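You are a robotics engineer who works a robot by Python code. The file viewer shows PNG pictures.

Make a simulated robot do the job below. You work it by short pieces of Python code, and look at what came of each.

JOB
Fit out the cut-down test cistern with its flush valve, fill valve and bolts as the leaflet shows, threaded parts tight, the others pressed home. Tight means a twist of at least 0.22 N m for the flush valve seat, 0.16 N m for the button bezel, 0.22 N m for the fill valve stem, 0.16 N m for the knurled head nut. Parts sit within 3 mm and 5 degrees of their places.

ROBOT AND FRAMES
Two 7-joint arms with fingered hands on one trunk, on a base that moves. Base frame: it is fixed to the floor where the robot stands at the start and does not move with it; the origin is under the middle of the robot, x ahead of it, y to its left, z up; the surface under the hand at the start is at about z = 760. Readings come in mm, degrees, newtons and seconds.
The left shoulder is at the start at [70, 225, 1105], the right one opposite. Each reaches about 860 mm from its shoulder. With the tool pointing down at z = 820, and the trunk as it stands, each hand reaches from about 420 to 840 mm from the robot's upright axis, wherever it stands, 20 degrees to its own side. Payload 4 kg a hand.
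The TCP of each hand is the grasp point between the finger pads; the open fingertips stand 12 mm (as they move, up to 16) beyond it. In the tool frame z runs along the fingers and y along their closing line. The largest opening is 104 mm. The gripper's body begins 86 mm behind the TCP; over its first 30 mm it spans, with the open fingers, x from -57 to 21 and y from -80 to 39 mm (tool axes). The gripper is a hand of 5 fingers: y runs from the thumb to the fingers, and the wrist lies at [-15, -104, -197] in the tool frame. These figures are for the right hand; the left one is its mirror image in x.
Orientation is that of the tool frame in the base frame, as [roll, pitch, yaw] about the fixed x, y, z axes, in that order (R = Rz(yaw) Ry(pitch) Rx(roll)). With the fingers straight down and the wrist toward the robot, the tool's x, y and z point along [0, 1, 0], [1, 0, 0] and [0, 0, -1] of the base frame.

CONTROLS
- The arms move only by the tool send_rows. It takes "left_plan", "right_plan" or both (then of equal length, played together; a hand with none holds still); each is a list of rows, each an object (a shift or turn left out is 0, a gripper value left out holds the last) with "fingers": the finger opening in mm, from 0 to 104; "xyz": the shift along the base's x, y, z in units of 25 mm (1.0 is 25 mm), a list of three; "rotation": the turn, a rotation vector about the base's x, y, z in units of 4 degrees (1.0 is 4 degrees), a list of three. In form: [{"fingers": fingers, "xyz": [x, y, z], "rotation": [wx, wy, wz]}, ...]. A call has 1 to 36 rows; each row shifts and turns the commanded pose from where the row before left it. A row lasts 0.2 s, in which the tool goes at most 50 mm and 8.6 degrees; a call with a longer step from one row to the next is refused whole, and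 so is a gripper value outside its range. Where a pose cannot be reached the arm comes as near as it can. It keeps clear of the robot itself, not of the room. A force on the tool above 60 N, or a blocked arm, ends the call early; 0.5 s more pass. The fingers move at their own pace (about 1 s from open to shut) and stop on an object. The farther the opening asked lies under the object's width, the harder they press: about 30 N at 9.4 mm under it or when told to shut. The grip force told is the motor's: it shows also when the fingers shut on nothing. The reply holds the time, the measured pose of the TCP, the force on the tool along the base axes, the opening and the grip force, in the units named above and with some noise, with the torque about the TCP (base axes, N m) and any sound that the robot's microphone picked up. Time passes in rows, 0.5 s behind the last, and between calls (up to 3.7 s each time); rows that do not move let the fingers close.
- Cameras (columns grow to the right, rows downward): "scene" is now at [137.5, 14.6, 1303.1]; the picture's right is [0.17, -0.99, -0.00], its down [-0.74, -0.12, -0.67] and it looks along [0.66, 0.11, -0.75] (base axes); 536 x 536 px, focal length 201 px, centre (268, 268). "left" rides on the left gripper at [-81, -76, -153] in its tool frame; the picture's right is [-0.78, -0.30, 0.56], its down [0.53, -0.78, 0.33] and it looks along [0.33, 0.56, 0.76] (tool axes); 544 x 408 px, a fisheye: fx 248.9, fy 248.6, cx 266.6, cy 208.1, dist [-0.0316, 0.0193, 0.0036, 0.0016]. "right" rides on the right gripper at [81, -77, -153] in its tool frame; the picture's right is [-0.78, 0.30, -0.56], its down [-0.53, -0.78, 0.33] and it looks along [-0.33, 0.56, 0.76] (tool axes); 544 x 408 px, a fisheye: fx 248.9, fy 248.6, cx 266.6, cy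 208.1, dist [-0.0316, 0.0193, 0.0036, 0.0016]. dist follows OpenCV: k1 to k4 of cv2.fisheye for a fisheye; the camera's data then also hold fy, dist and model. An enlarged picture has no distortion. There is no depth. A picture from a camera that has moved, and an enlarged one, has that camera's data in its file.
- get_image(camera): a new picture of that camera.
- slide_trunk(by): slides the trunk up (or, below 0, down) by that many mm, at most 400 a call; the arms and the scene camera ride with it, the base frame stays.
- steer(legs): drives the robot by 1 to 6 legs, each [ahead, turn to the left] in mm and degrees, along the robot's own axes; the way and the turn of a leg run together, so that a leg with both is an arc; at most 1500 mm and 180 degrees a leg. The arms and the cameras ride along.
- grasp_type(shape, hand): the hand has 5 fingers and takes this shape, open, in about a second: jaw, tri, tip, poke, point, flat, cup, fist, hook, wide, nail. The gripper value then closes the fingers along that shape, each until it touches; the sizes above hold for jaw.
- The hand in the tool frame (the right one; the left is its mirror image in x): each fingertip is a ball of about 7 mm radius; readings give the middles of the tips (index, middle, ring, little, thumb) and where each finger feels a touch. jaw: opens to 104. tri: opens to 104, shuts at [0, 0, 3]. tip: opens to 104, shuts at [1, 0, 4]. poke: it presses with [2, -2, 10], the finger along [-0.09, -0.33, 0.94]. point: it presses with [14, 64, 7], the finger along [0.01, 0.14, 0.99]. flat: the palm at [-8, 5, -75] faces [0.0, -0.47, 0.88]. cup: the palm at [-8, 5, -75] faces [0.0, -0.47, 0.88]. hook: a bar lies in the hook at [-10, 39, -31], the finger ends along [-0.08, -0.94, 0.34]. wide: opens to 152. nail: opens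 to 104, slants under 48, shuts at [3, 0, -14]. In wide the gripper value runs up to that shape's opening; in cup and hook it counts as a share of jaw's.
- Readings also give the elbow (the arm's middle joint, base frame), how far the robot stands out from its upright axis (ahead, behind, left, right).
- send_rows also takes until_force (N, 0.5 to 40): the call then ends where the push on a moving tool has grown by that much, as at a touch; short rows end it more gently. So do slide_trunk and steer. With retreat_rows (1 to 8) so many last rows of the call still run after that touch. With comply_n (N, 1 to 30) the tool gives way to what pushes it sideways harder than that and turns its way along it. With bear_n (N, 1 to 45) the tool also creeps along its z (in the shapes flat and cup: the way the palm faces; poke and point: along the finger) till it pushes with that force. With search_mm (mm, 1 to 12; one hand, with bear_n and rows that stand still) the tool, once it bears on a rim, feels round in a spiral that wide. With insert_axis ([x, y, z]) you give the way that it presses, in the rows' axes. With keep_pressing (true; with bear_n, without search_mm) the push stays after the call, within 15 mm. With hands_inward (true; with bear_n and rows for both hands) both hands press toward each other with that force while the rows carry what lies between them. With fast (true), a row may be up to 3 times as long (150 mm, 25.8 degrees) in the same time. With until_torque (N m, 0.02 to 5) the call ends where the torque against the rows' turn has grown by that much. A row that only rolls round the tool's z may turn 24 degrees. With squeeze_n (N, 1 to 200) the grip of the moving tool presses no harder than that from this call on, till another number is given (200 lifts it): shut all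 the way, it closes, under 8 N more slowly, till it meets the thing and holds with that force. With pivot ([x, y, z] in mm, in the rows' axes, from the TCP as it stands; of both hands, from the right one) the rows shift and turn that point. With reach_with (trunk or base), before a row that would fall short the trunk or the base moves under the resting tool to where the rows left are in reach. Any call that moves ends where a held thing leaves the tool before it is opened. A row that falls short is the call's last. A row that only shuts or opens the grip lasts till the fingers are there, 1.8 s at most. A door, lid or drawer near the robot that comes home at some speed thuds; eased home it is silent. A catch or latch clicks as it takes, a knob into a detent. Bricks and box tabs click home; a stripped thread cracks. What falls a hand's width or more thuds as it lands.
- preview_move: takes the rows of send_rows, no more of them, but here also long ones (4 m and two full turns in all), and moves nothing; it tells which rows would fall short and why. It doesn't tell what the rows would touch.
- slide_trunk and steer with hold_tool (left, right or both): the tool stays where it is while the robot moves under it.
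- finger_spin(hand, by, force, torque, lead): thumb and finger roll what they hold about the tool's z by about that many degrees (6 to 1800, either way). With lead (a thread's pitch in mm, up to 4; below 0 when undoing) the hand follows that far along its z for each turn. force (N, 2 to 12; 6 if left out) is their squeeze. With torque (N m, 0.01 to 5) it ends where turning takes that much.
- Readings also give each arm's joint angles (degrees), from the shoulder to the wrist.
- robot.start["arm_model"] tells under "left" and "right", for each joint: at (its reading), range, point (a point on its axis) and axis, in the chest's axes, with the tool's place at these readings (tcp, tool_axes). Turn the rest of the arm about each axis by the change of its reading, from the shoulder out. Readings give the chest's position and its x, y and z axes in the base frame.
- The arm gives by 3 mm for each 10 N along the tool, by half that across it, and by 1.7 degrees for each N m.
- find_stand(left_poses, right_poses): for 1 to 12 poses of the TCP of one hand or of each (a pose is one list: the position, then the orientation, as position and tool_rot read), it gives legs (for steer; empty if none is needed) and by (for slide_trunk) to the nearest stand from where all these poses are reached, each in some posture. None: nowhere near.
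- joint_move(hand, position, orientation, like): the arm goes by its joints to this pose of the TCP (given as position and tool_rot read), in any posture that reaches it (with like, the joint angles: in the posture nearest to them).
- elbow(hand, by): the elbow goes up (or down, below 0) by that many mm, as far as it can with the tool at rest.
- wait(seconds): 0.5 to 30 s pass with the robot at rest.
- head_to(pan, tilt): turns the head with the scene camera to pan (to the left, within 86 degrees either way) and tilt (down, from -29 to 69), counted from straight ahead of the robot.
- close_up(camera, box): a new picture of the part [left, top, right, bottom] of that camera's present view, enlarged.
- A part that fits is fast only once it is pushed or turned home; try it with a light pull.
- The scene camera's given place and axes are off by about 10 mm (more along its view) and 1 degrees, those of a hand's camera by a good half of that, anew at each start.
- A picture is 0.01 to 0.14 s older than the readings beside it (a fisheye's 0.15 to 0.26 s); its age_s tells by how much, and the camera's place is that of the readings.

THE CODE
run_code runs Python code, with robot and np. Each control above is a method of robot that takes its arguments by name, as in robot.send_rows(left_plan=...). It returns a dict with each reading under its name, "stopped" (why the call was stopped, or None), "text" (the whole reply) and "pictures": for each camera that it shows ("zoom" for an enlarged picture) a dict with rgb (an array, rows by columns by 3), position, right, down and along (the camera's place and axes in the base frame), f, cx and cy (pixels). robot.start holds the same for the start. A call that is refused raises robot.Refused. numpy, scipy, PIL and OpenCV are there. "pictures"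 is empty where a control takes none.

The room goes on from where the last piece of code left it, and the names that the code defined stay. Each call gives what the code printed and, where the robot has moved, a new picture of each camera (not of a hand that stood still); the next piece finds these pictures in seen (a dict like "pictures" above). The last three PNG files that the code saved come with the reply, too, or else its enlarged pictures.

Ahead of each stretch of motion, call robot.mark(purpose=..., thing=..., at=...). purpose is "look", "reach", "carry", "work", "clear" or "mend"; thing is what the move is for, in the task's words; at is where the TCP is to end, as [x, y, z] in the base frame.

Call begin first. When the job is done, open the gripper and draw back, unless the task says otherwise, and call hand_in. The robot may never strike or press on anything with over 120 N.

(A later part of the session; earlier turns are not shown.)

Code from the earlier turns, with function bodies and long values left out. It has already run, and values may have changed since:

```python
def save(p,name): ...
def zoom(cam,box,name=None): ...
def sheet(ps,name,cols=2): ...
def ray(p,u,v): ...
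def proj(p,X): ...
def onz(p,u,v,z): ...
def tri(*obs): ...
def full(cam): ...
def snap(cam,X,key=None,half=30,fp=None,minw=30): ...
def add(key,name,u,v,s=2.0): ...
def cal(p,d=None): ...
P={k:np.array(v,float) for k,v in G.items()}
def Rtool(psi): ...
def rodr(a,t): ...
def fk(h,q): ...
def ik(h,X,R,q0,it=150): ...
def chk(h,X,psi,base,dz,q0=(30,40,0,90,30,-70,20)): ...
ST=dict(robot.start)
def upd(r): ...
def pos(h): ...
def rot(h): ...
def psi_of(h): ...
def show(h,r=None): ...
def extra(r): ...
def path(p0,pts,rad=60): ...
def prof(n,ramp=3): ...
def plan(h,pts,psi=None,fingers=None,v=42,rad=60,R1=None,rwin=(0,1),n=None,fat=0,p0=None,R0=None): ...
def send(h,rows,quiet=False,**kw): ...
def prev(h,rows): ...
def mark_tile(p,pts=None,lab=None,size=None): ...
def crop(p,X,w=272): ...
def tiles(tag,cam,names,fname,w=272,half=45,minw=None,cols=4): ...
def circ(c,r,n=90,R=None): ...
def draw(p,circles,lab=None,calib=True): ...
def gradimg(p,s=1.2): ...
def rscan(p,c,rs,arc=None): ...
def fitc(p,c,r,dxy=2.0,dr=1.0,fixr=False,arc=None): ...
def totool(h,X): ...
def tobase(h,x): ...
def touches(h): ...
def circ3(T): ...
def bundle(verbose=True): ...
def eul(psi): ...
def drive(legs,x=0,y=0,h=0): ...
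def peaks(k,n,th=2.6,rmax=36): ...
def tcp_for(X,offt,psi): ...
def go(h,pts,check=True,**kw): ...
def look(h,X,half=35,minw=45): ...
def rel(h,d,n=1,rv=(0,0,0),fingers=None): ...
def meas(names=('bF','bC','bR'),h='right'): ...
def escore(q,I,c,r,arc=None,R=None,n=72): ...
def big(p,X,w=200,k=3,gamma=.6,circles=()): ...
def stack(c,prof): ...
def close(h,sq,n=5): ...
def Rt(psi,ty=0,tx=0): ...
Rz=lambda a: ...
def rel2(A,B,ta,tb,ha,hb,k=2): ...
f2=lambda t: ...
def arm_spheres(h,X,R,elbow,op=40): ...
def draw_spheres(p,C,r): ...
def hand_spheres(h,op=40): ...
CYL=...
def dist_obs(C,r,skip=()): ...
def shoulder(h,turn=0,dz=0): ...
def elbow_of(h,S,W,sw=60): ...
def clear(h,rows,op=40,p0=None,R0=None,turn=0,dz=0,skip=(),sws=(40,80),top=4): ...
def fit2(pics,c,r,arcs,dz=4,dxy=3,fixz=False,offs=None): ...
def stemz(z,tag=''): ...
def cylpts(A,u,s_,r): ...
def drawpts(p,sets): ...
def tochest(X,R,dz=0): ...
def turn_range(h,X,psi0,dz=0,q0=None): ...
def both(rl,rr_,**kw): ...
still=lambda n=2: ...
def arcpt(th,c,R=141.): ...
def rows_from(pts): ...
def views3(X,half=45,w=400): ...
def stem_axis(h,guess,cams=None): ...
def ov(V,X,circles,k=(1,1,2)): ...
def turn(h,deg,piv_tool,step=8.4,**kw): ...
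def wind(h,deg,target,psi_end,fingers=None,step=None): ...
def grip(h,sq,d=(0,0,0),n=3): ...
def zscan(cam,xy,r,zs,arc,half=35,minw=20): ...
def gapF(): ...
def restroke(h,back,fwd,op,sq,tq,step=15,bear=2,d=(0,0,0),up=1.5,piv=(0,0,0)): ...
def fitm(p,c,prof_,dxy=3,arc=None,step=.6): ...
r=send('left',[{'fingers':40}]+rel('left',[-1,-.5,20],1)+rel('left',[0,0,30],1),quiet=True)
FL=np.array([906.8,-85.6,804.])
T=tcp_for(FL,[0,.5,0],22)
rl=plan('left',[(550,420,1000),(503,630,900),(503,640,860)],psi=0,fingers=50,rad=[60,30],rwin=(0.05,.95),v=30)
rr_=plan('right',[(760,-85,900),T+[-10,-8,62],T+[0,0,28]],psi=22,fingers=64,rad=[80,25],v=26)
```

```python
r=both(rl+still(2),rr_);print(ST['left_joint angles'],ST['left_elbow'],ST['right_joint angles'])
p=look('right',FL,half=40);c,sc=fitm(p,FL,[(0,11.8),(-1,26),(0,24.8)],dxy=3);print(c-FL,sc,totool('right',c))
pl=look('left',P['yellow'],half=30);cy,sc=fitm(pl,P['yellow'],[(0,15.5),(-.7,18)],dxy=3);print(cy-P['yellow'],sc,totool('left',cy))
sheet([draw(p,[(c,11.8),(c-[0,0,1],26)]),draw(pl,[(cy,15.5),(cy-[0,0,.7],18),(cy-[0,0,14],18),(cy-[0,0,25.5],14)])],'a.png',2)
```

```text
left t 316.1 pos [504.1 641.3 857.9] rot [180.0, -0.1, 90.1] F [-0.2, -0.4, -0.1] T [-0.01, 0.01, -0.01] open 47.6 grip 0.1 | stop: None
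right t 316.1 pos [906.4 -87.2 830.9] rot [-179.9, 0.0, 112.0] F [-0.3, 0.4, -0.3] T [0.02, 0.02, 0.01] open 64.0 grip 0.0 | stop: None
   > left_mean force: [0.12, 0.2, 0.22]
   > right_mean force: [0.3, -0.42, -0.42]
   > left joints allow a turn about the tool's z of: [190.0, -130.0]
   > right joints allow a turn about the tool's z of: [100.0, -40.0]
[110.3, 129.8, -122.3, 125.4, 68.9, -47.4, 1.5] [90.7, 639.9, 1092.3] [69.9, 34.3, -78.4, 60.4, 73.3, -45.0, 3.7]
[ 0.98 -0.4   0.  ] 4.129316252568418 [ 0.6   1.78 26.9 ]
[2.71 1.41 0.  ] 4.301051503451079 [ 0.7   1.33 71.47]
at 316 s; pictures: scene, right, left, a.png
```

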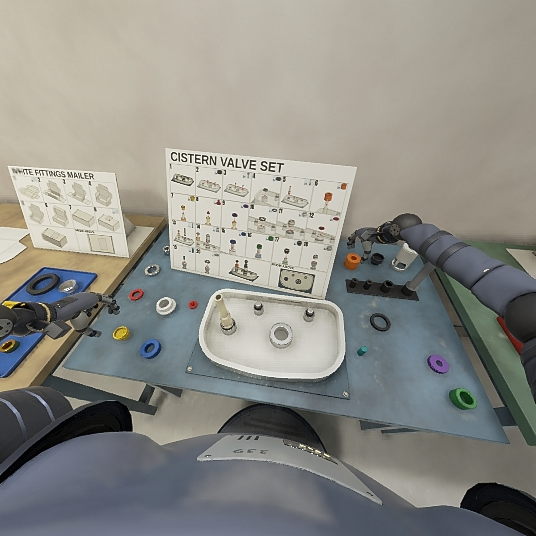

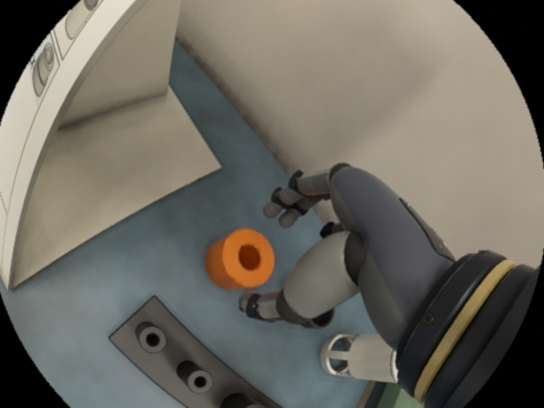

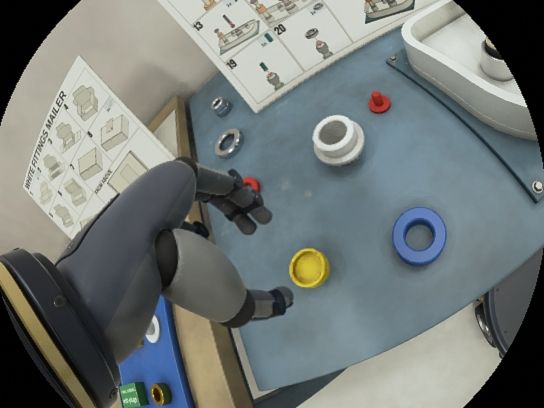

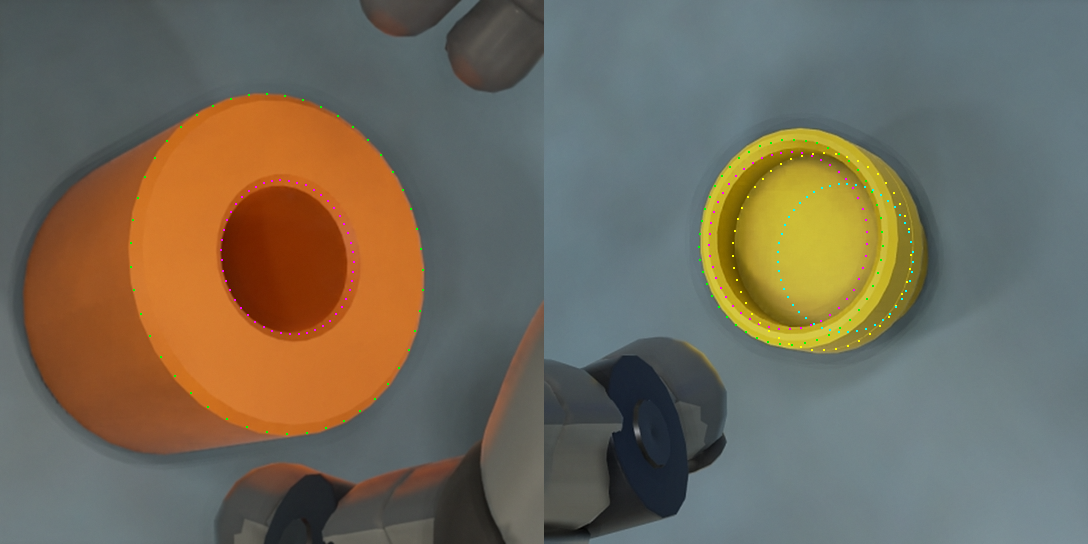

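```python
d=rot('right')@np.array([.6,1.3,0])
r=send('right',rel('right',[d[0],d[1],-14],1)+rel('right',[0,0,-21.5],2),quiet=True)
grip('right',14,n=4);cc,rr2=circ3(touches('right'));print(cc,rr2,pos('right'))
p=look('right',FL,half=40);c,sc=fitm(p,FL,[(0,11.8),(-1,26),(0,24.8)],dxy=3);oft=totool('right',c);print(sc,oft)
HB=pos('right')[2]-761;print('bottom below tcp',HB)
T=tcp_for([567.1,320.2,958],[oft[0],oft[1],HB],45);print(T)
p0=pos('right')
rows=plan('right',[p0+[-6,-12,60],(780,-95,930),(620,170,1030),T+[0,0,45],T+[0,0,12]],psi=45,rad=[40,100,100,30],rwin=(.3,.9),v=38)+still(2);clear('right',rows,op=46,skip=('orange',));prev('right',rows)
```

```text
grip 14.0 open 41.9 F [0.07, -0.1, 0.18] [[8.0, 23.1, 4.3], [-6.3, 23.2, 4.0], [0.8, -26.0, 3.0]]
[ 0.68 -0.9 ] 25.09551568241522 [908.1 -84.7 794.6]
3.0861027920239628 [-0.17 -0.44 -9.4 ]
bottom below tcp 33.60000000000002
[567.29 320.63 991.6 ]
clearance (mm,row,sphere): [('leaflet', (39, 0, 0)), ('stem', (39, 20, 22)), ('sl1', (57, 0, 20)), ('sl2', (59, 0, 20))] reach 337..585
preview: every row is in reach
right fingertips at the last pose, as now bent (base frame): [[580.0, 345.0, 1001.0], [592.0, 333.0, 1001.0], [580.0, 297.0, 1068.0], [587.0, 288.0, 1073.0], [546.0, 298.0, 1002.0]]
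at 319 s; pictures: scene, right, 796_zoom.png
```

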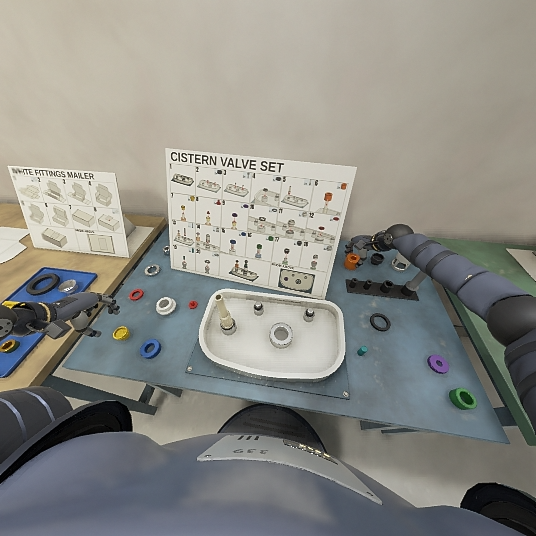

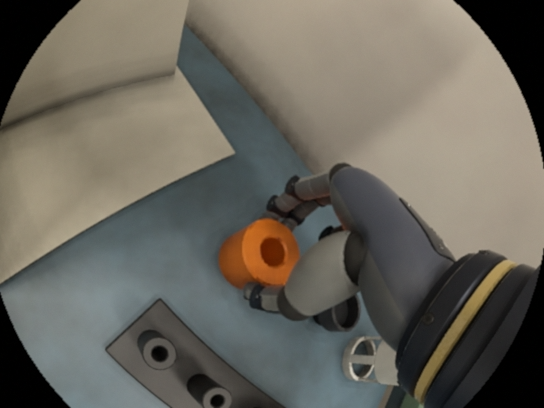

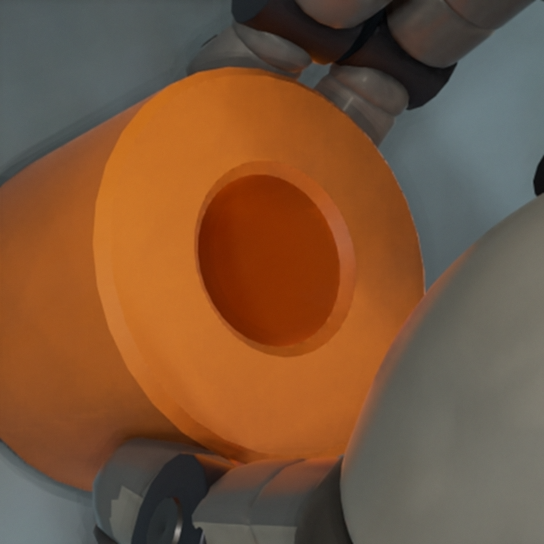

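```python
robot.mark(purpose='carry',thing='orange float',at=[567.3,320.5,903])
r=send('right',rows)
SX=np.array([567.1,320.2,0])
def at(z,xy=SX): return np.array([xy[0],xy[1],z])
zt=pos('right')[2]+9.4
p=look('right',at(zt-20),half=50);c,sc=fitm(p,at(zt),[(0,12.6),(-1,26,(80,280)),(-42,26,(110,250))],dxy=3);print('float',c-SX,sc,totool('right',c))
pk=look('right',at(850),half=45);k,sc=fitm(pk,at(868.6),[(0,15,(90,270)),(-46,18,(110,250))],dxy=3);print('stem',k-SX,sc)
ps=look('scene',at(zt-35),half=55,minw=15)
sheet([draw(p,[(c,12.6),(c-[0,0,1],26),(c-[0,0,42],26),(at(958,k),10)]),draw(pk,[(k,15),(k-[0,0,46],18)]),draw(ps,[(c-[0,0,42],26),(at(958,k),10),(at(930,k),10)])],'a.png',3)
```

```text
right t 323.8 pos [ 566.5  320.4 1004.6] rot [179.5, 0.0, 134.9] F [-0.1, -0.3, 0.1] T [0.02, -0.01, 0.02] open 41.6 grip 14.1 | stop: None
   > left_mean force: [0.05, 0.09, 0.79]
   > right_mean force: [0.2, 0.35, -0.37]
   > right_touch: [[7.8, 22.2, 3.5], [-5.8, 23.0, 3.7], -, -, [1.6, -26.4, 3.0]]
   > right joints allow a turn about the tool's z of: [70.0, -140.0]
float [  -2.08   -0.08 1014.  ] 4.579862491434626 [ 0.85 -1.16 -9.41]
stem [  0.67  -0.06 868.6 ] 6.317698778189576
at 324 s; pictures: scene, right, a.png
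```

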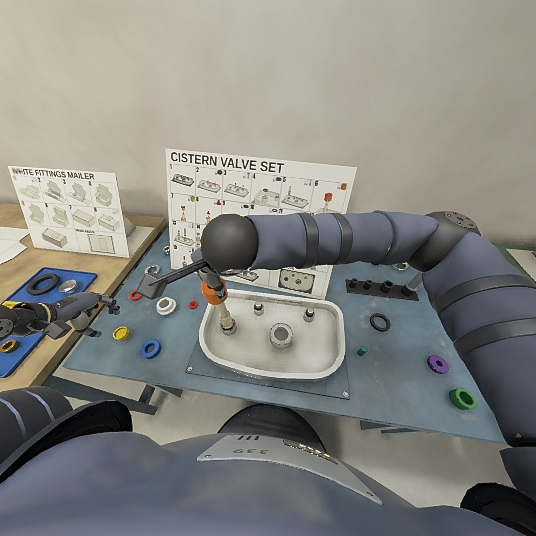

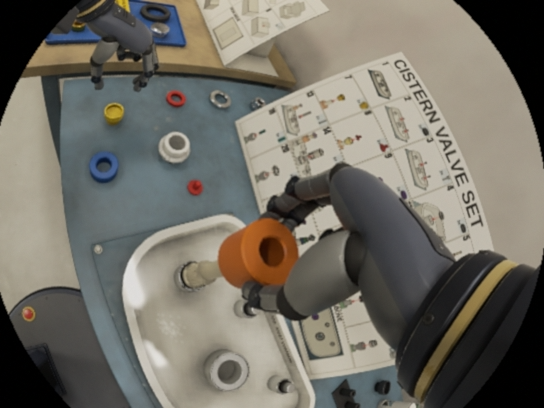

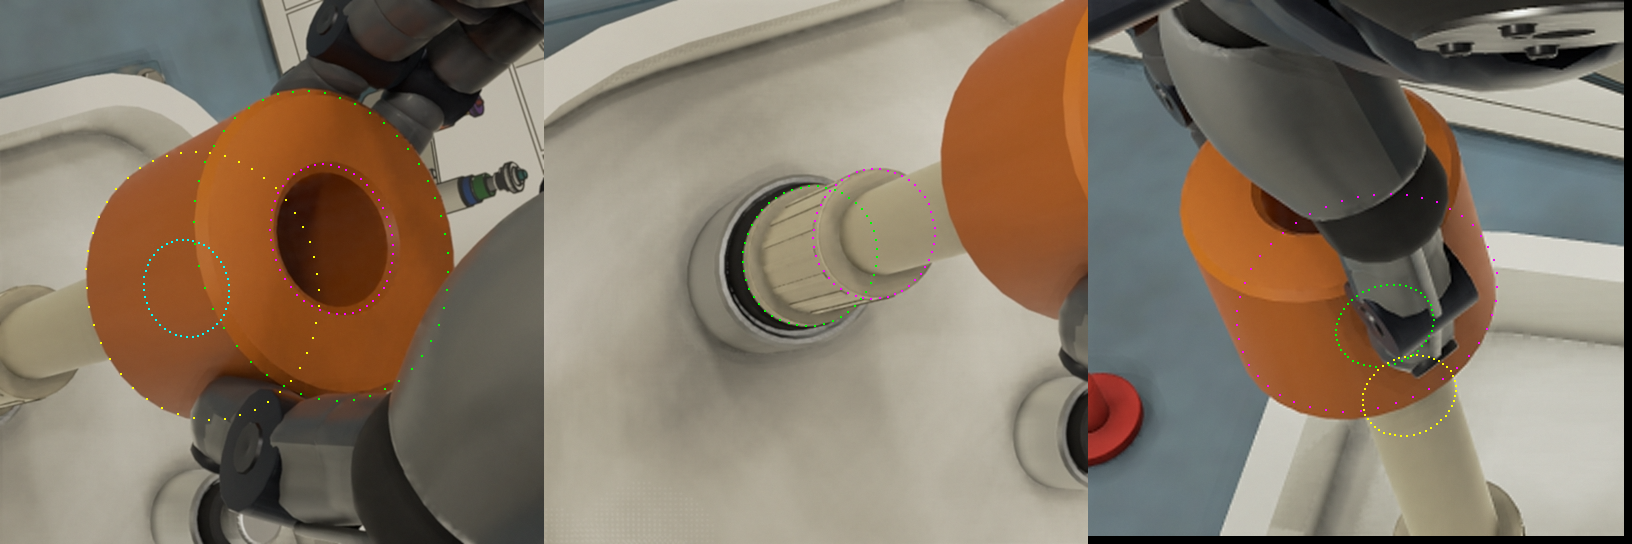

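```python
r=send('right',rel('right',[2.9,-.3,-6],2)+rel('right',[0,0,-102],21),until_force=5,comply_n=2)
X=at(890);V=[look(c,X,half=55,minw=m) for c,m in (('right',30),('scene',15),('left',20))]
sheet([x for x in [draw(v,[]).resize((400,400)) for v in V]],'a.png',3)
```

```text
right t 329.0 pos [568.6 318.8 902.4] rot [179.5, 0.0, 134.9] F [0.1, 0.1, 1.7] T [0.01, 0.04, 0.02] open 41.4 grip 14.2 | stop: stopped in row 23 (right hand): the force on the tool changed by as much as was asked; the commanded pose now lies on the row's line, as far along as the tool got
   > right_touch: [[8.0, 22.9, 3.7], [-6.6, 22.6, 4.2], -, -, [1.5, -26.1, 3.3]]
   > right joints allow a turn about the tool's z of: [70.0, -140.0]
   > stopped in row 23 (right hand): the force on the tool changed by as much as was asked; the commanded pose now lies on the row's line, as far along as the tool got
at 329 s; pictures: scene, right, a.png
```

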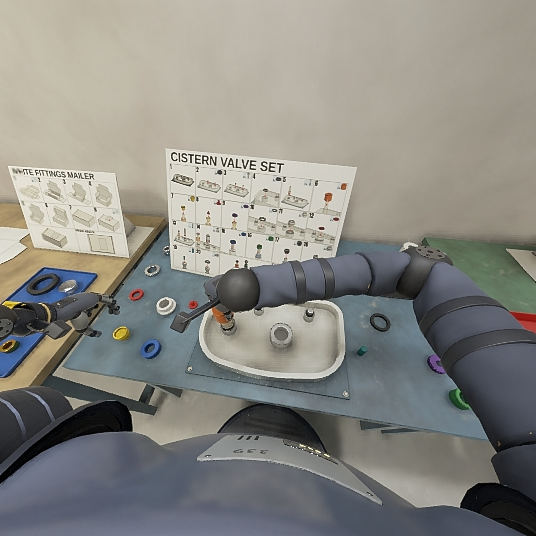

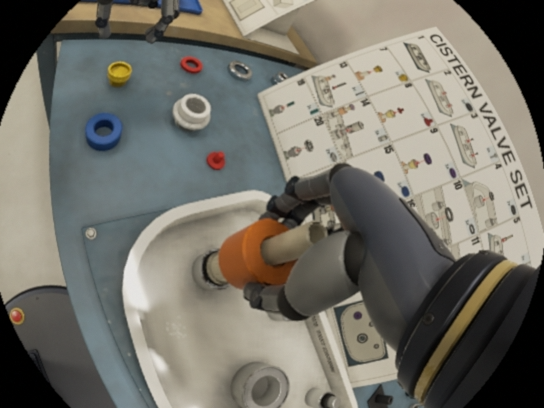

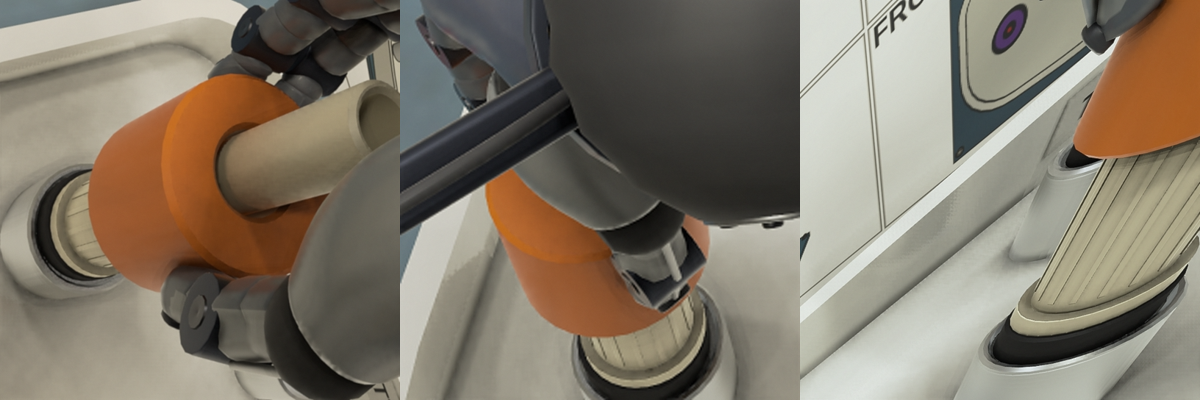

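```python
robot.mark(purpose='work',thing='press the float home',at=[568,320,902])
r=send('right',still(4),bear_n=12)
robot.mark(purpose='clear',thing='orange float',at=[568,320,1000])
r=send('right',rel('right',[0,0,6],1)+[{'fingers':62}]+plan('right',[pos('right')+[0,0,92]],v=36))
CYL.pop('orange');CYL['float']=(567.1,320.2,26.5,912)
pl=look('left',P['yellow'],half=30);pr=look('right',P['yellow'],half=30,minw=20);ps=look('scene',P['yellow'],half=30,minw=15)
cy,ry,sc=fitc(pl,P['yellow']+[1,0,0],18.5,dxy=3,dr=1.5);print(cy,ry,sc)
pf=[(786.4,ry),(786.4,15.5),(773,ry),(761,14)]
sheet([draw(x,stack(cy,pf)) for x in (pl,pr,ps)],'a.png',3)
```

```text
right t 330.1 pos [570.3 321.3 900.9] rot [179.3, 0.0, 134.8] F [0.3, -1.1, 13.0] T [-0.07, 0.07, -0.01] open 41.3 grip 13.8 | stop: None
   > left_mean force: [-0.1, 0.15, 0.03]
   > right_mean force: [0.25, -1.02, 8.56]
   > right_touch: [[8.1, 23.0, 3.1], [-7.3, 23.5, 4.3], -, -, [0.2, -26.1, 2.6]]
   > right joints allow a turn about the tool's z of: [70.0, -140.0]
right t 332.4 pos [568.5 321.5 993.7] rot [179.6, 0.2, 134.9] F [-0.3, 0.2, 0.4] T [-0.02, 0.02, 0.03] open 62.2 grip 0.0 | stop: None
   > right joints allow a turn about the tool's z of: [70.0, -140.0]
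[505.57 640.07 786.44] 19.25168023385551 7.722149712717565
at 332 s; pictures: scene, right, a.png
```

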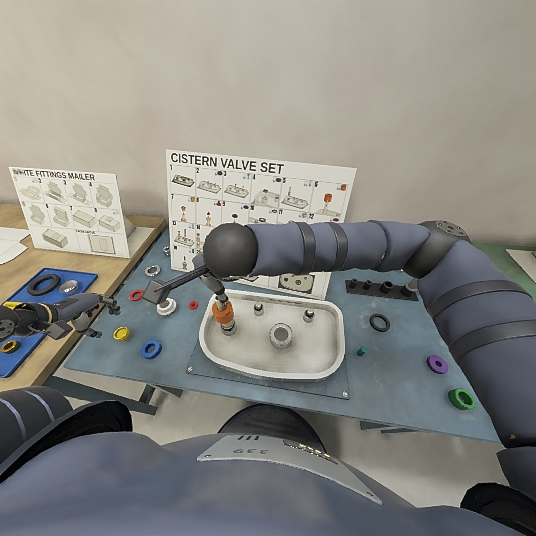

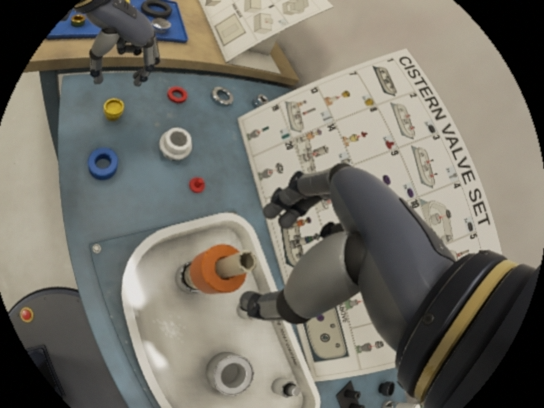

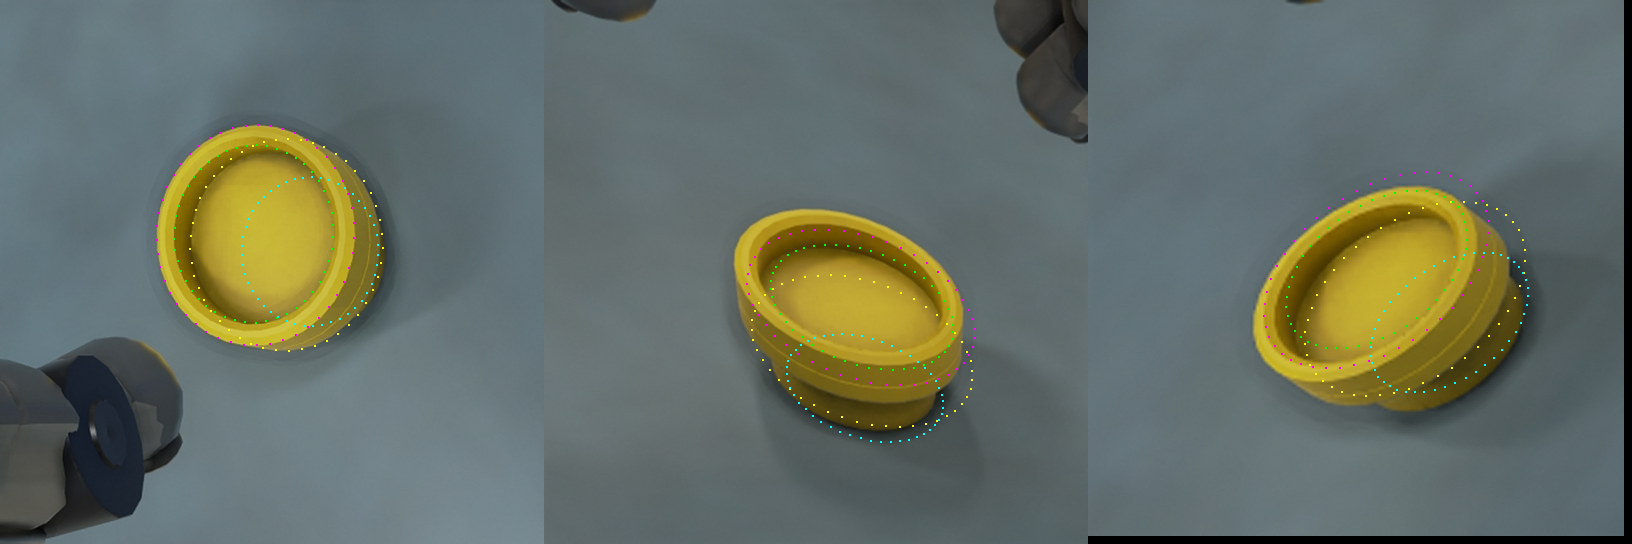

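```python
Y,e=tri((cal(pl),256,235),(cal(pr),304,288),(cal(ps),278,284));print(Y,e)
cy,ry,sc=fitc(pl,Y,19,dxy=1.5,dr=.5);print(cy,ry,totool('left',cy))
pf=[(Y[2]-.5,ry),(Y[2]-11.5,ry),(Y[2]-6,15.5),(761,15)]
sheet([big(x,Y,272,1,gamma=1,circles=stack(c_,pf)) for x,c_ in ((pl,cy),(pr,Y),(ps,Y))],'a.png',3)
Tp=np.array([cy[0]-.5,cy[1],Y[2]-1.5])
r1=plan('left',[Tp],v=30)
r2=plan('left',[Tp+[0,0,80],(540,480,1000),(567,320,1025),(567,320,998)],psi=-65,p0=Tp,rad=[60,80,25],rwin=(.1,.9))
print(robot.preview_move(left_plan=r1+r2)['text'][:500])
```

```text
[501.99 637.15 792.66] [0.6, 1.5, 1.9]
[503.47 637.81 792.66] 18.70183100223623 [-2.2  -1.53 64.74]
every row is in reach
left fingertips at the last pose, as now bent (base frame): [[573.0, 287.0, 995.0], [587.0, 295.0, 995.0], [586.0, 337.0, 1055.0], [596.0, 342.0, 1061.0], [553.0, 350.0, 996.0]]
at 332 s; pictures: scene, a.png
```

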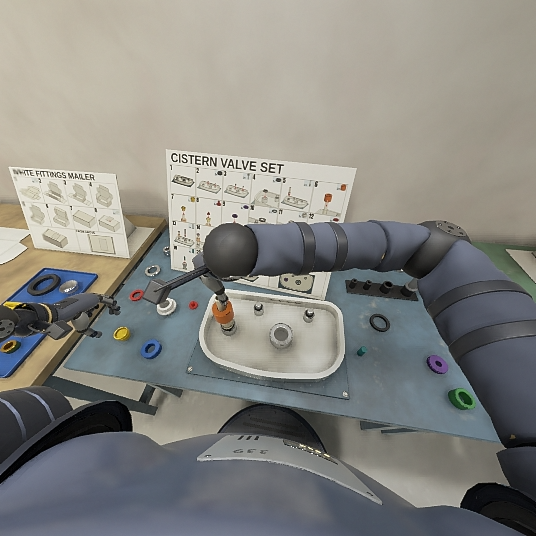

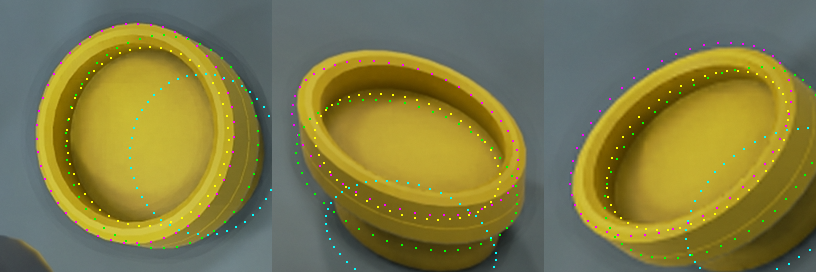

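```python
robot.mark(purpose='reach',thing='yellow valve head',at=[503,638,788.5])
rr_=plan('right',[(570,200,1000),(560,-200,900),(557,-283,850)],psi=0,fingers=56,rad=[80,60],rwin=(0,.9));clear('right',rr_,op=56)
rl=plan('left',[(503.8,638.6,814)],fingers=50,v=14)
r=both(rl,rr_+still(2));print(ST['right_joint angles'],ST['right_elbow'])
Y[2]=790.5
pl=look('left',Y,half=30);cy,ry,sc=fitc(pl,Y+[1,1,0],18.9,dxy=3,dr=.5);print(cy,ry,sc,totool('left',cy))
pf=[(Y[2],ry),(Y[2]-10.5,ry),(Y[2]-6,15.5),(761,15)]
pr=look('right',P['purple'],half=35);cp,rp,sc=fitc(pr,P['purple'],8.2,dxy=3,dr=.5);print(cp,rp,sc)
sheet([draw(pl,stack(cy,pf)),draw(pr,stack(cp,[(774.2,rp),(774.2,22.5),(761,23)]))],'a.png',2)
```

```text
clearance (mm,row,sphere): [('stem', (28, 1, 23)), ('green', (57, 17, 22)), ('float', (71, 0, 22)), ('stemlow', (116, 1, 23))] reach 209..394
NOT SENT right hand would fall short: row 8, 9, 10, 11, 12, 13, 14, 15, 16, 17 (row 8: joint 4 at its end (1 is at the shoulder); short by 28.0 mm and 2.0 degrees; another posture of the arm reaches the last pose; with reach_with the robot looks for a place from which the rows are in reach)
left fingertips at the last pose, as now bent (base frame): [[536.0, 631.0, 811.0], [535.0, 647.0, 811.0], [497.0, 663.0, 871.0], [496.0, 674.0, 877.0], [471.0, 639.0, 812.0]]
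right fingertips at the last pose, as now
[84.8, -0.4, -83.4, 111.5, 53.5, -82.3, 65.6] [594.1, -58.6, 1148.8]
[504.22 638.6  790.5 ] 18.889803001667687 7.991095267948852 [-1.42 -0.78 66.9 ]
Traceback (most recent call last):
  File "code125", line 9, in <module>
    pr=look('right',P['purple'],half=35);cp,rp,sc=fitc(pr,P['purple'],8.2,dxy=3,dr=.5);print(cp,rp,sc)
  File "code29", line 2, in look
    def look(h,X,half=35,minw=45): return snap(h,X,half=half,fp=cal(full(h)),minw=minw)
                                          ~~~~^^^^^^^^^^^^^^^^^^^^^^^^^^^^^^^^^^^^^^^^^
  File "code5", line 14, in snap
    p=zoom(cam,b); p['cam']=cam
  File "code2", line 3, in zoom
    r=robot.close_up(camera=cam,box=[int(b) for b in box]); p=r['pictures']['zoom']
Refused: 463 is not a number from 0 to 408
at 332 s; pictures: scene, 828_zoom.png
```

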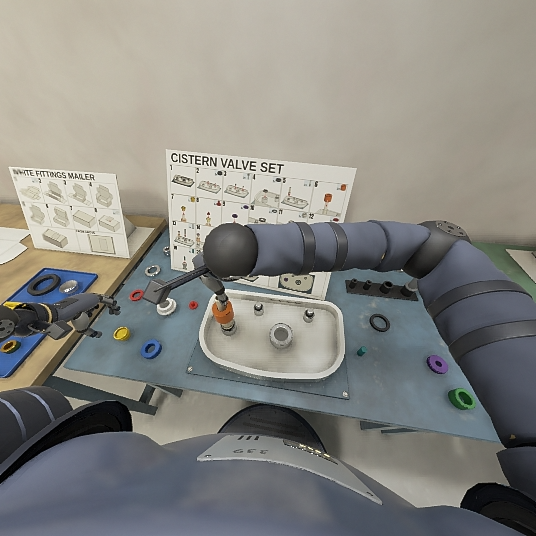

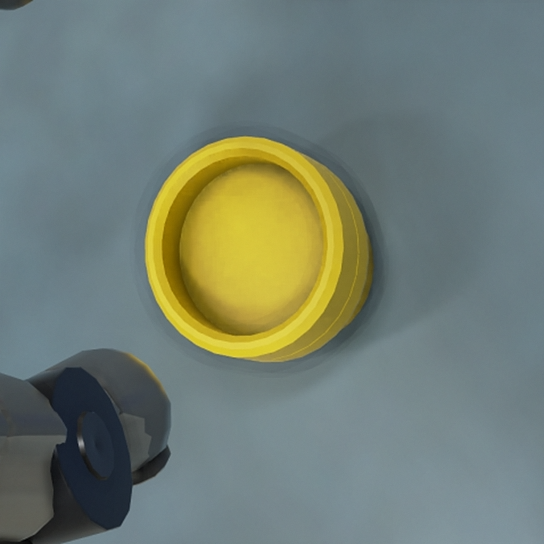

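```python
rr_=plan('right',[(610,200,1000),(660,-80,920),(557,-283,850)],psi=0,fingers=56,rad=[80,120],rwin=(0,.9));clear('right',rr_,op=56)
r=both(rl,rr_+still(2))
if r:
    print(ST['right_joint angles'],ST['right_elbow'])
    pl=look('left',Y,half=30);cy,ry,sc=fitc(pl,Y+[1,1,0],18.9,dxy=3,dr=.5);print(cy,ry,sc,totool('left',cy))
    pf=[(Y[2],ry),(Y[2]-10.5,ry),(Y[2]-6,15.5),(761,15)]
    pr=look('right',P['purple'],half=35);cp,rp,sc=fitc(pr,P['purple'],8.2,dxy=3,dr=.5);print(cp,rp,sc)
    sheet([draw(pl,stack(cy,pf)),draw(pr,stack(cp,[(774.2,rp),(774.2,22.5),(761,23)]))],'a.png',2)
```

```text
clearance (mm,row,sphere): [('stem', (31, 1, 23)), ('green', (57, 18, 22)), ('float', (71, 0, 22)), ('teal', (110, 12, 22))] reach 289..394
left t 336.7 pos [503.2 636.9 814.9] rot [180.0, -0.1, 90.1] F [-0.8, 0.3, 0.3] T [-0.03, 0.0, -0.01] open 47.6 grip 0.0 | stop: None
right t 336.7 pos [ 555.8 -284.9  850. ] rot [180.0, -0.1, 90.0] F [0.9, 0.4, 0.5] T [-0.03, -0.04, 0.02] open 54.8 grip 0.0 | stop: None
   > left_mean force: [-0.22, 0.13, -0.16]
   > right_mean force: [-0.09, 0.05, -0.13]
   > left joints allow a turn about the tool's z of: [200.0, -50.0]
   > right joints allow a turn about the tool's z of: [130.0, -10.0]
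[61.3, 104.7, -93.8, 127.6, 44.3, -30.2, 48.5] [202.0, -398.3, 1200.7]
[503.81 639.46 790.5 ] 18.90795494719167 7.460881204459497 [ 2.51  0.61 24.4 ]
[ 556.45 -283.19  774.17] 7.958021523685836 5.54828121372144
at 337 s; pictures: scene, right, left, a.png
```

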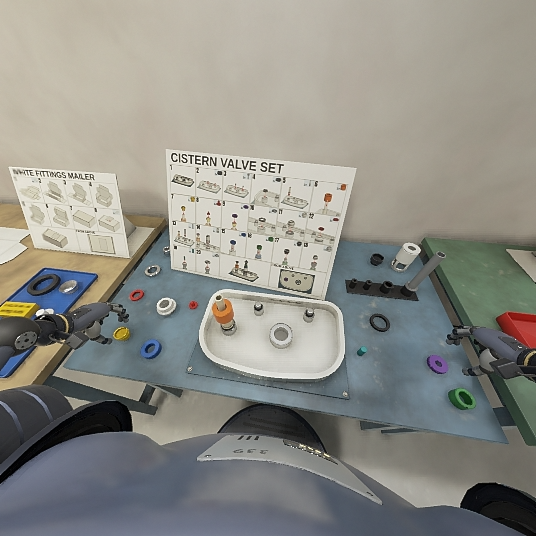

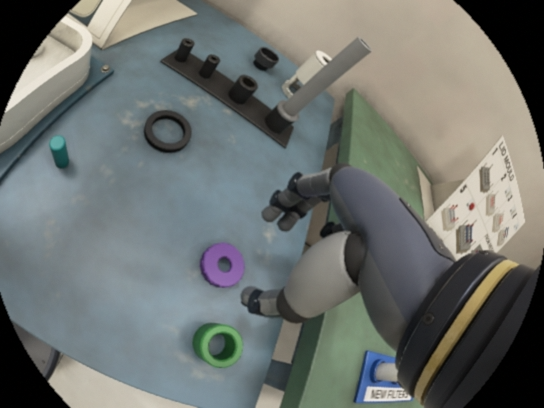

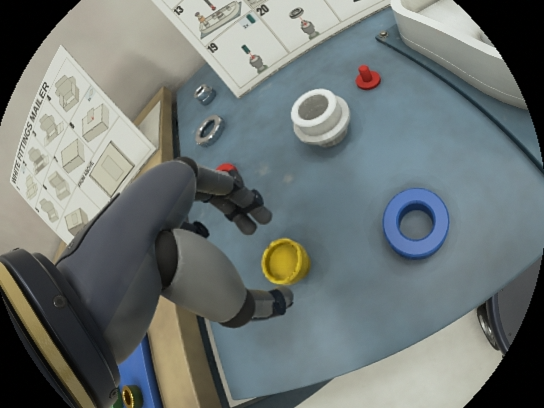

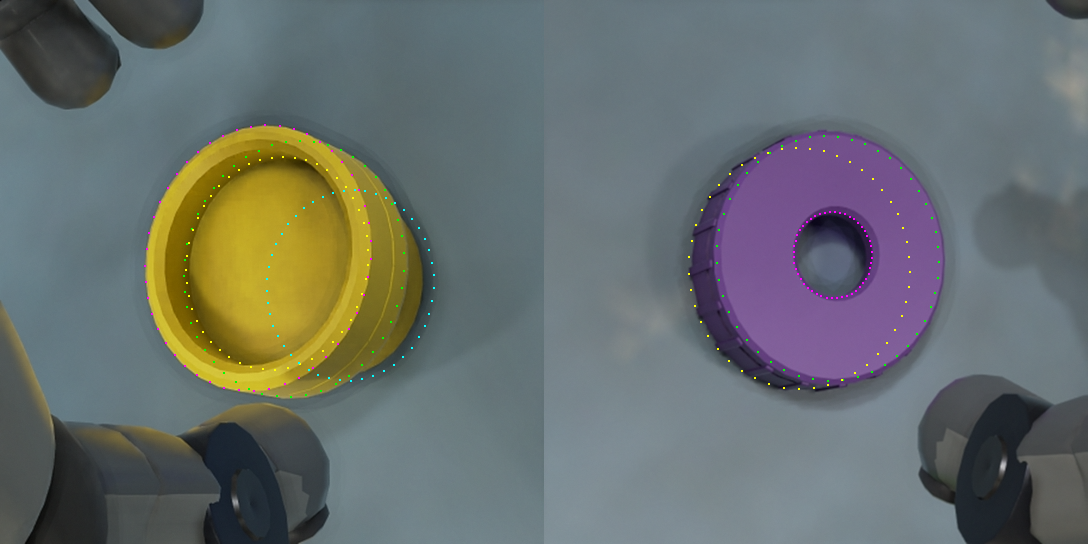

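```python
r=send('left',rel('left',[.8,3.0,-11],1)+rel('left',[0,0,-16.2],2),quiet=True)
grip('left',16,n=4);cc,rr2=circ3(touches('left'));print(cc,rr2,pos('left'))
pl=look('left',Y,half=30);cy,ry,sc=fitc(pl,at(789,cy),18.9,dxy=3,dr=.5,arc=(130,320));print(cy,ry,sc,totool('left',cy))
HB=pos('left')[2]-761
T=tcp_for([567.1,320.2,958],[cc[0],cc[1],HB],-65);print(T,HB)
p0=pos('left')
rows=plan('left',[p0+[0,0,90],(545,480,1000),T+[0,0,42],T+[0,0,10]],psi=-65,rad=[60,90,28],rwin=(.1,.9),v=38)+still(3);clear('left',rows,op=30,skip=('yellow',));prev('left',rows)
sheet([draw(pl,[(cy,ry)])],'a.png',1)
```

```text
grip 16.1 open 29.1 F [-0.02, -0.19, 0.12] [[-8.1, 17.6, 3.9], [6.2, 17.3, 4.2], [-0.5, -18.1, 3.8]]
[-1.31  0.39] 18.504607149414042 [503.1 639.5 786.9]
[506.09 639.2  789.  ] 19.163743781587733 6.145660822803437 [-0.3   2.99 -2.1 ]
[568.12 321.1  983.9 ] 25.899999999999977
clearance (mm,row,sphere): [('stem', (27, 14, 23)), ('white', (71, 0, 25)), ('float', (71, 17, 22)), ('stemlow', (115, 17, 23))] reach 271..359
preview: every row is in reach
left fingertips at the last pose, as now bent (base frame): [[570.0, 299.0, 991.0], [586.0, 308.0, 991.0], [589.0, 340.0, 1058.0], [599.0, 345.0, 1063.0], [560.0, 344.0, 992.0]]
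at 340 s; pictures: scene, left, a.png
```

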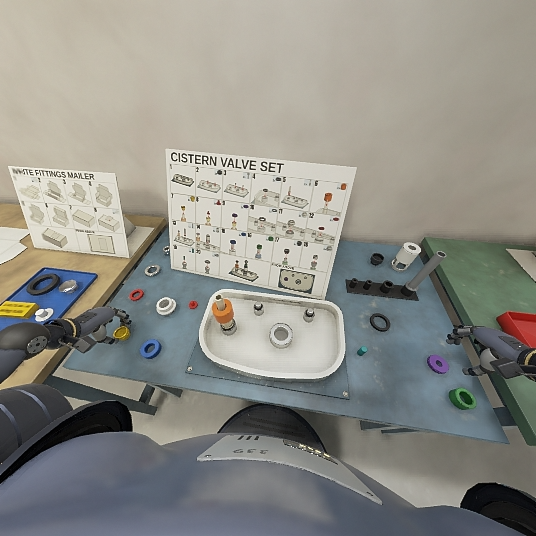

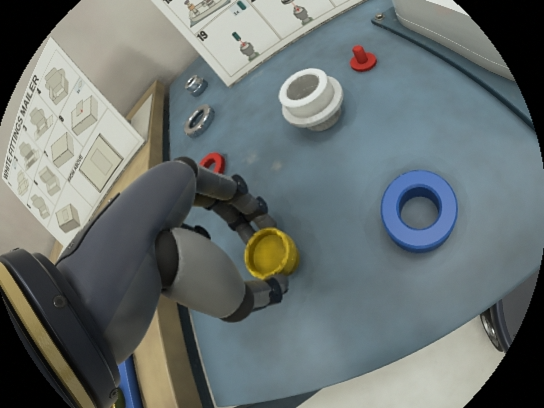

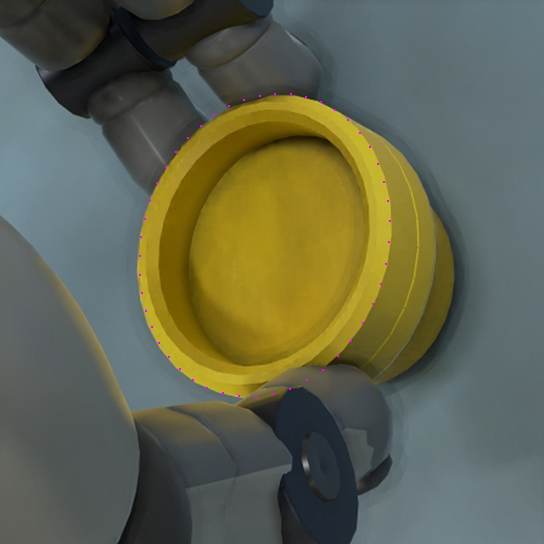

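```python
robot.mark(purpose='carry',thing='yellow valve head',at=[568,321,968])
r=send('left',rows);print(ST['left_joint angles'],ST['left_elbow'])
zt=pos('left')[2]+4.0
p=look('left',at(zt-20),half=40);c,sc=fitm(p,at(zt),[(0,19),(.5,16.2)],dxy=4);print('head',c-SX,sc,totool('left',c))
pk=look('left',at(912),half=45);k,sc=fitm(pk,at(910.8),[(0,26,(60,260)),(-41,26,(90,230))],dxy=3);print('float',k-SX,sc)
ps=look('scene',at(zt-30),half=40,minw=15);pr=look('right',at(zt-30),half=40,minw=15) if False else None
sheet([draw(p,[(c,19),(c-[0,0,29.5],14),(at(958,k),10),(at(940,k),10)]),draw(pk,[(k,26),(k-[0,0,41],26),(at(912,k),10)]),draw(ps,[(c,19),(c-[0,0,29.5],14),(at(958),10),(at(930),10)])],'a.png',3)
```

```text
left t 343.3 pos [568.2 322.4 994.7] rot [-179.8, 0.1, 25.0] F [-0.3, -0.2, 0.3] T [-0.05, 0.0, 0.04] open 28.0 grip 15.7 | stop: None
   > left_mean force: [-0.02, 0.13, -0.31]
   > left_touch: [[-8.0, 18.0, 4.2], [8.1, 16.7, 4.4], -, -, [-0.9, -18.6, 3.5]]
   > right_mean force: [0.11, -0.01, 0.09]
   > left joints allow a turn about the tool's z of: [200.0, -20.0]
[109.9, 75.2, -107.0, 136.8, 97.6, -51.2, -4.2] [373.3, 686.7, 1199.7]
head [  1.02   0.95 998.7 ] 4.1914880936540895 [-0.61  1.09 -4.  ]
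float [  2.47  -0.6  910.8 ] 5.7686929797818385
at 343 s; pictures: scene, left, a.png
```

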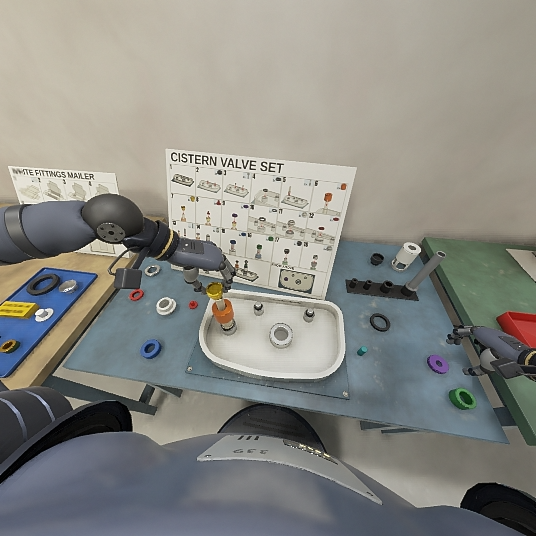

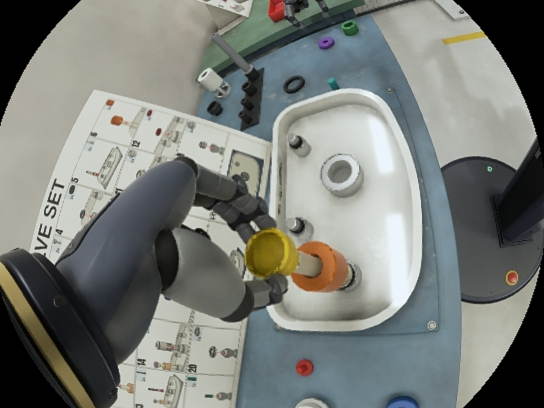

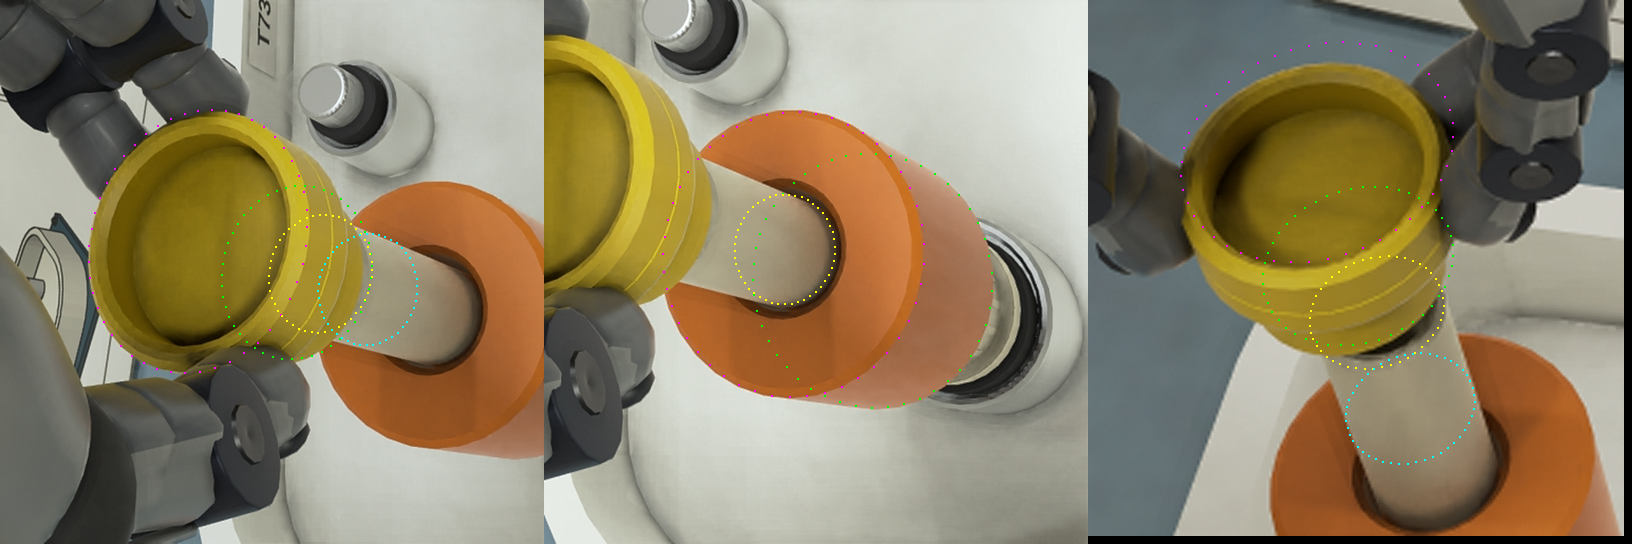

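```python
r=send('left',rel('left',[1.3,-1.3,-5],2)+rel('left',[0,0,-28],8),until_force=3)
X=at(965);V=[look(c,X,half=35,minw=m) for c,m in (('left',30),('scene',15))]
sheet([draw(v,[(at(958),10)]).resize((400,400)) for v in V],'a.png',2)
```

```text
left t 345.2 pos [569.7 320.9 978.2] rot [-179.8, 0.1, 24.9] F [0.4, -1.1, -3.3] T [-0.04, -0.01, 0.01] open 27.3 grip 16.1 | stop: stopped in row 7 (left hand): the force on the tool changed by as much as was asked; the commanded pose now lies on the row's line, as far along as the tool got
   > left_touch: [[-7.8, 17.8, 5.0], [7.1, 17.5, 3.9], -, -, [-0.7, -17.9, 3.6]]
   > left joints allow a turn about the tool's z of: [200.0, -20.0]
   > stopped in row 7 (left hand): the force on the tool changed by as much as was asked; the commanded pose now lies on the row's line, as far along as the tool got
at 345 s; pictures: scene, left, a.png
```

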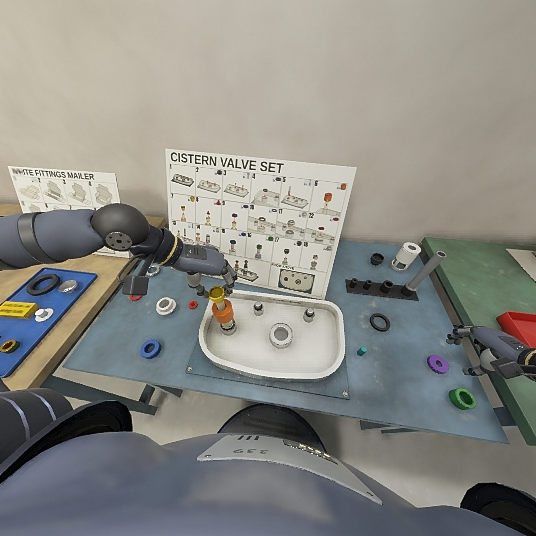

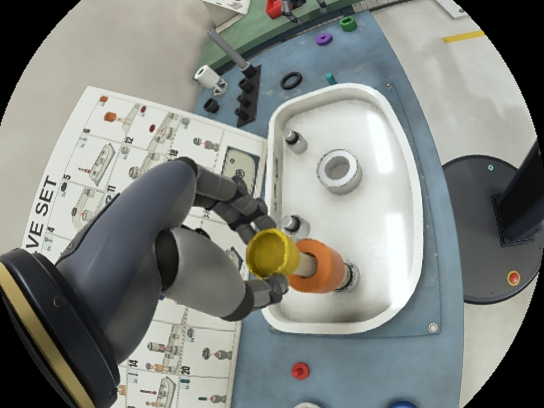

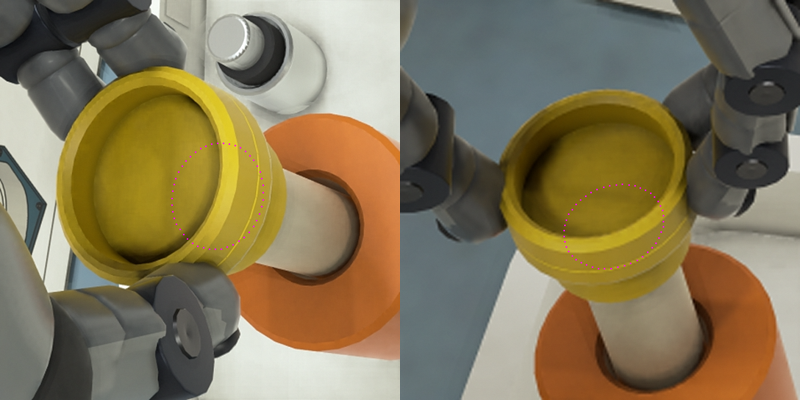

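```python
robot.mark(purpose='work',thing='press the yellow valve head home',at=[569,321,968])
r=send('left',[{'fingers':0}]*12,bear_n=22,squeeze_n=26)
V=[look(c,X,half=35,minw=m) for c,m in (('left',30),('scene',15))]
pk,_=zscan('scene',SX,19,np.arange(962,990,.2),None,minw=15);print(pk)
sheet([draw(v,[(at(958),10)]).resize((400,400)) for v in V],'a.png',2)
```

```text
left t 347.8 pos [569.9 320.6 964.7] rot [179.9, -0.4, 25.1] F [-1.3, 2.8, 20.2] T [0.07, 0.03, -0.02] open 28.6 grip 26.1 | stop: None
   > left_mean force: [-1.07, 2.03, 14.65]
   > left_touch: [[-8.0, 16.9, 3.1], [7.5, 14.8, 2.9], -, -, [-1.7, -18.9, 3.1]]
   > right_mean force: [-0.08, 0.18, 0.12]
   > left joints allow a turn about the tool's z of: [200.0, -20.0]
   > heard: snap
[(962.6, 3.2), (963.8, 3.1), (970.0, 5.0)]
at 348 s; pictures: scene, left, a.png
```

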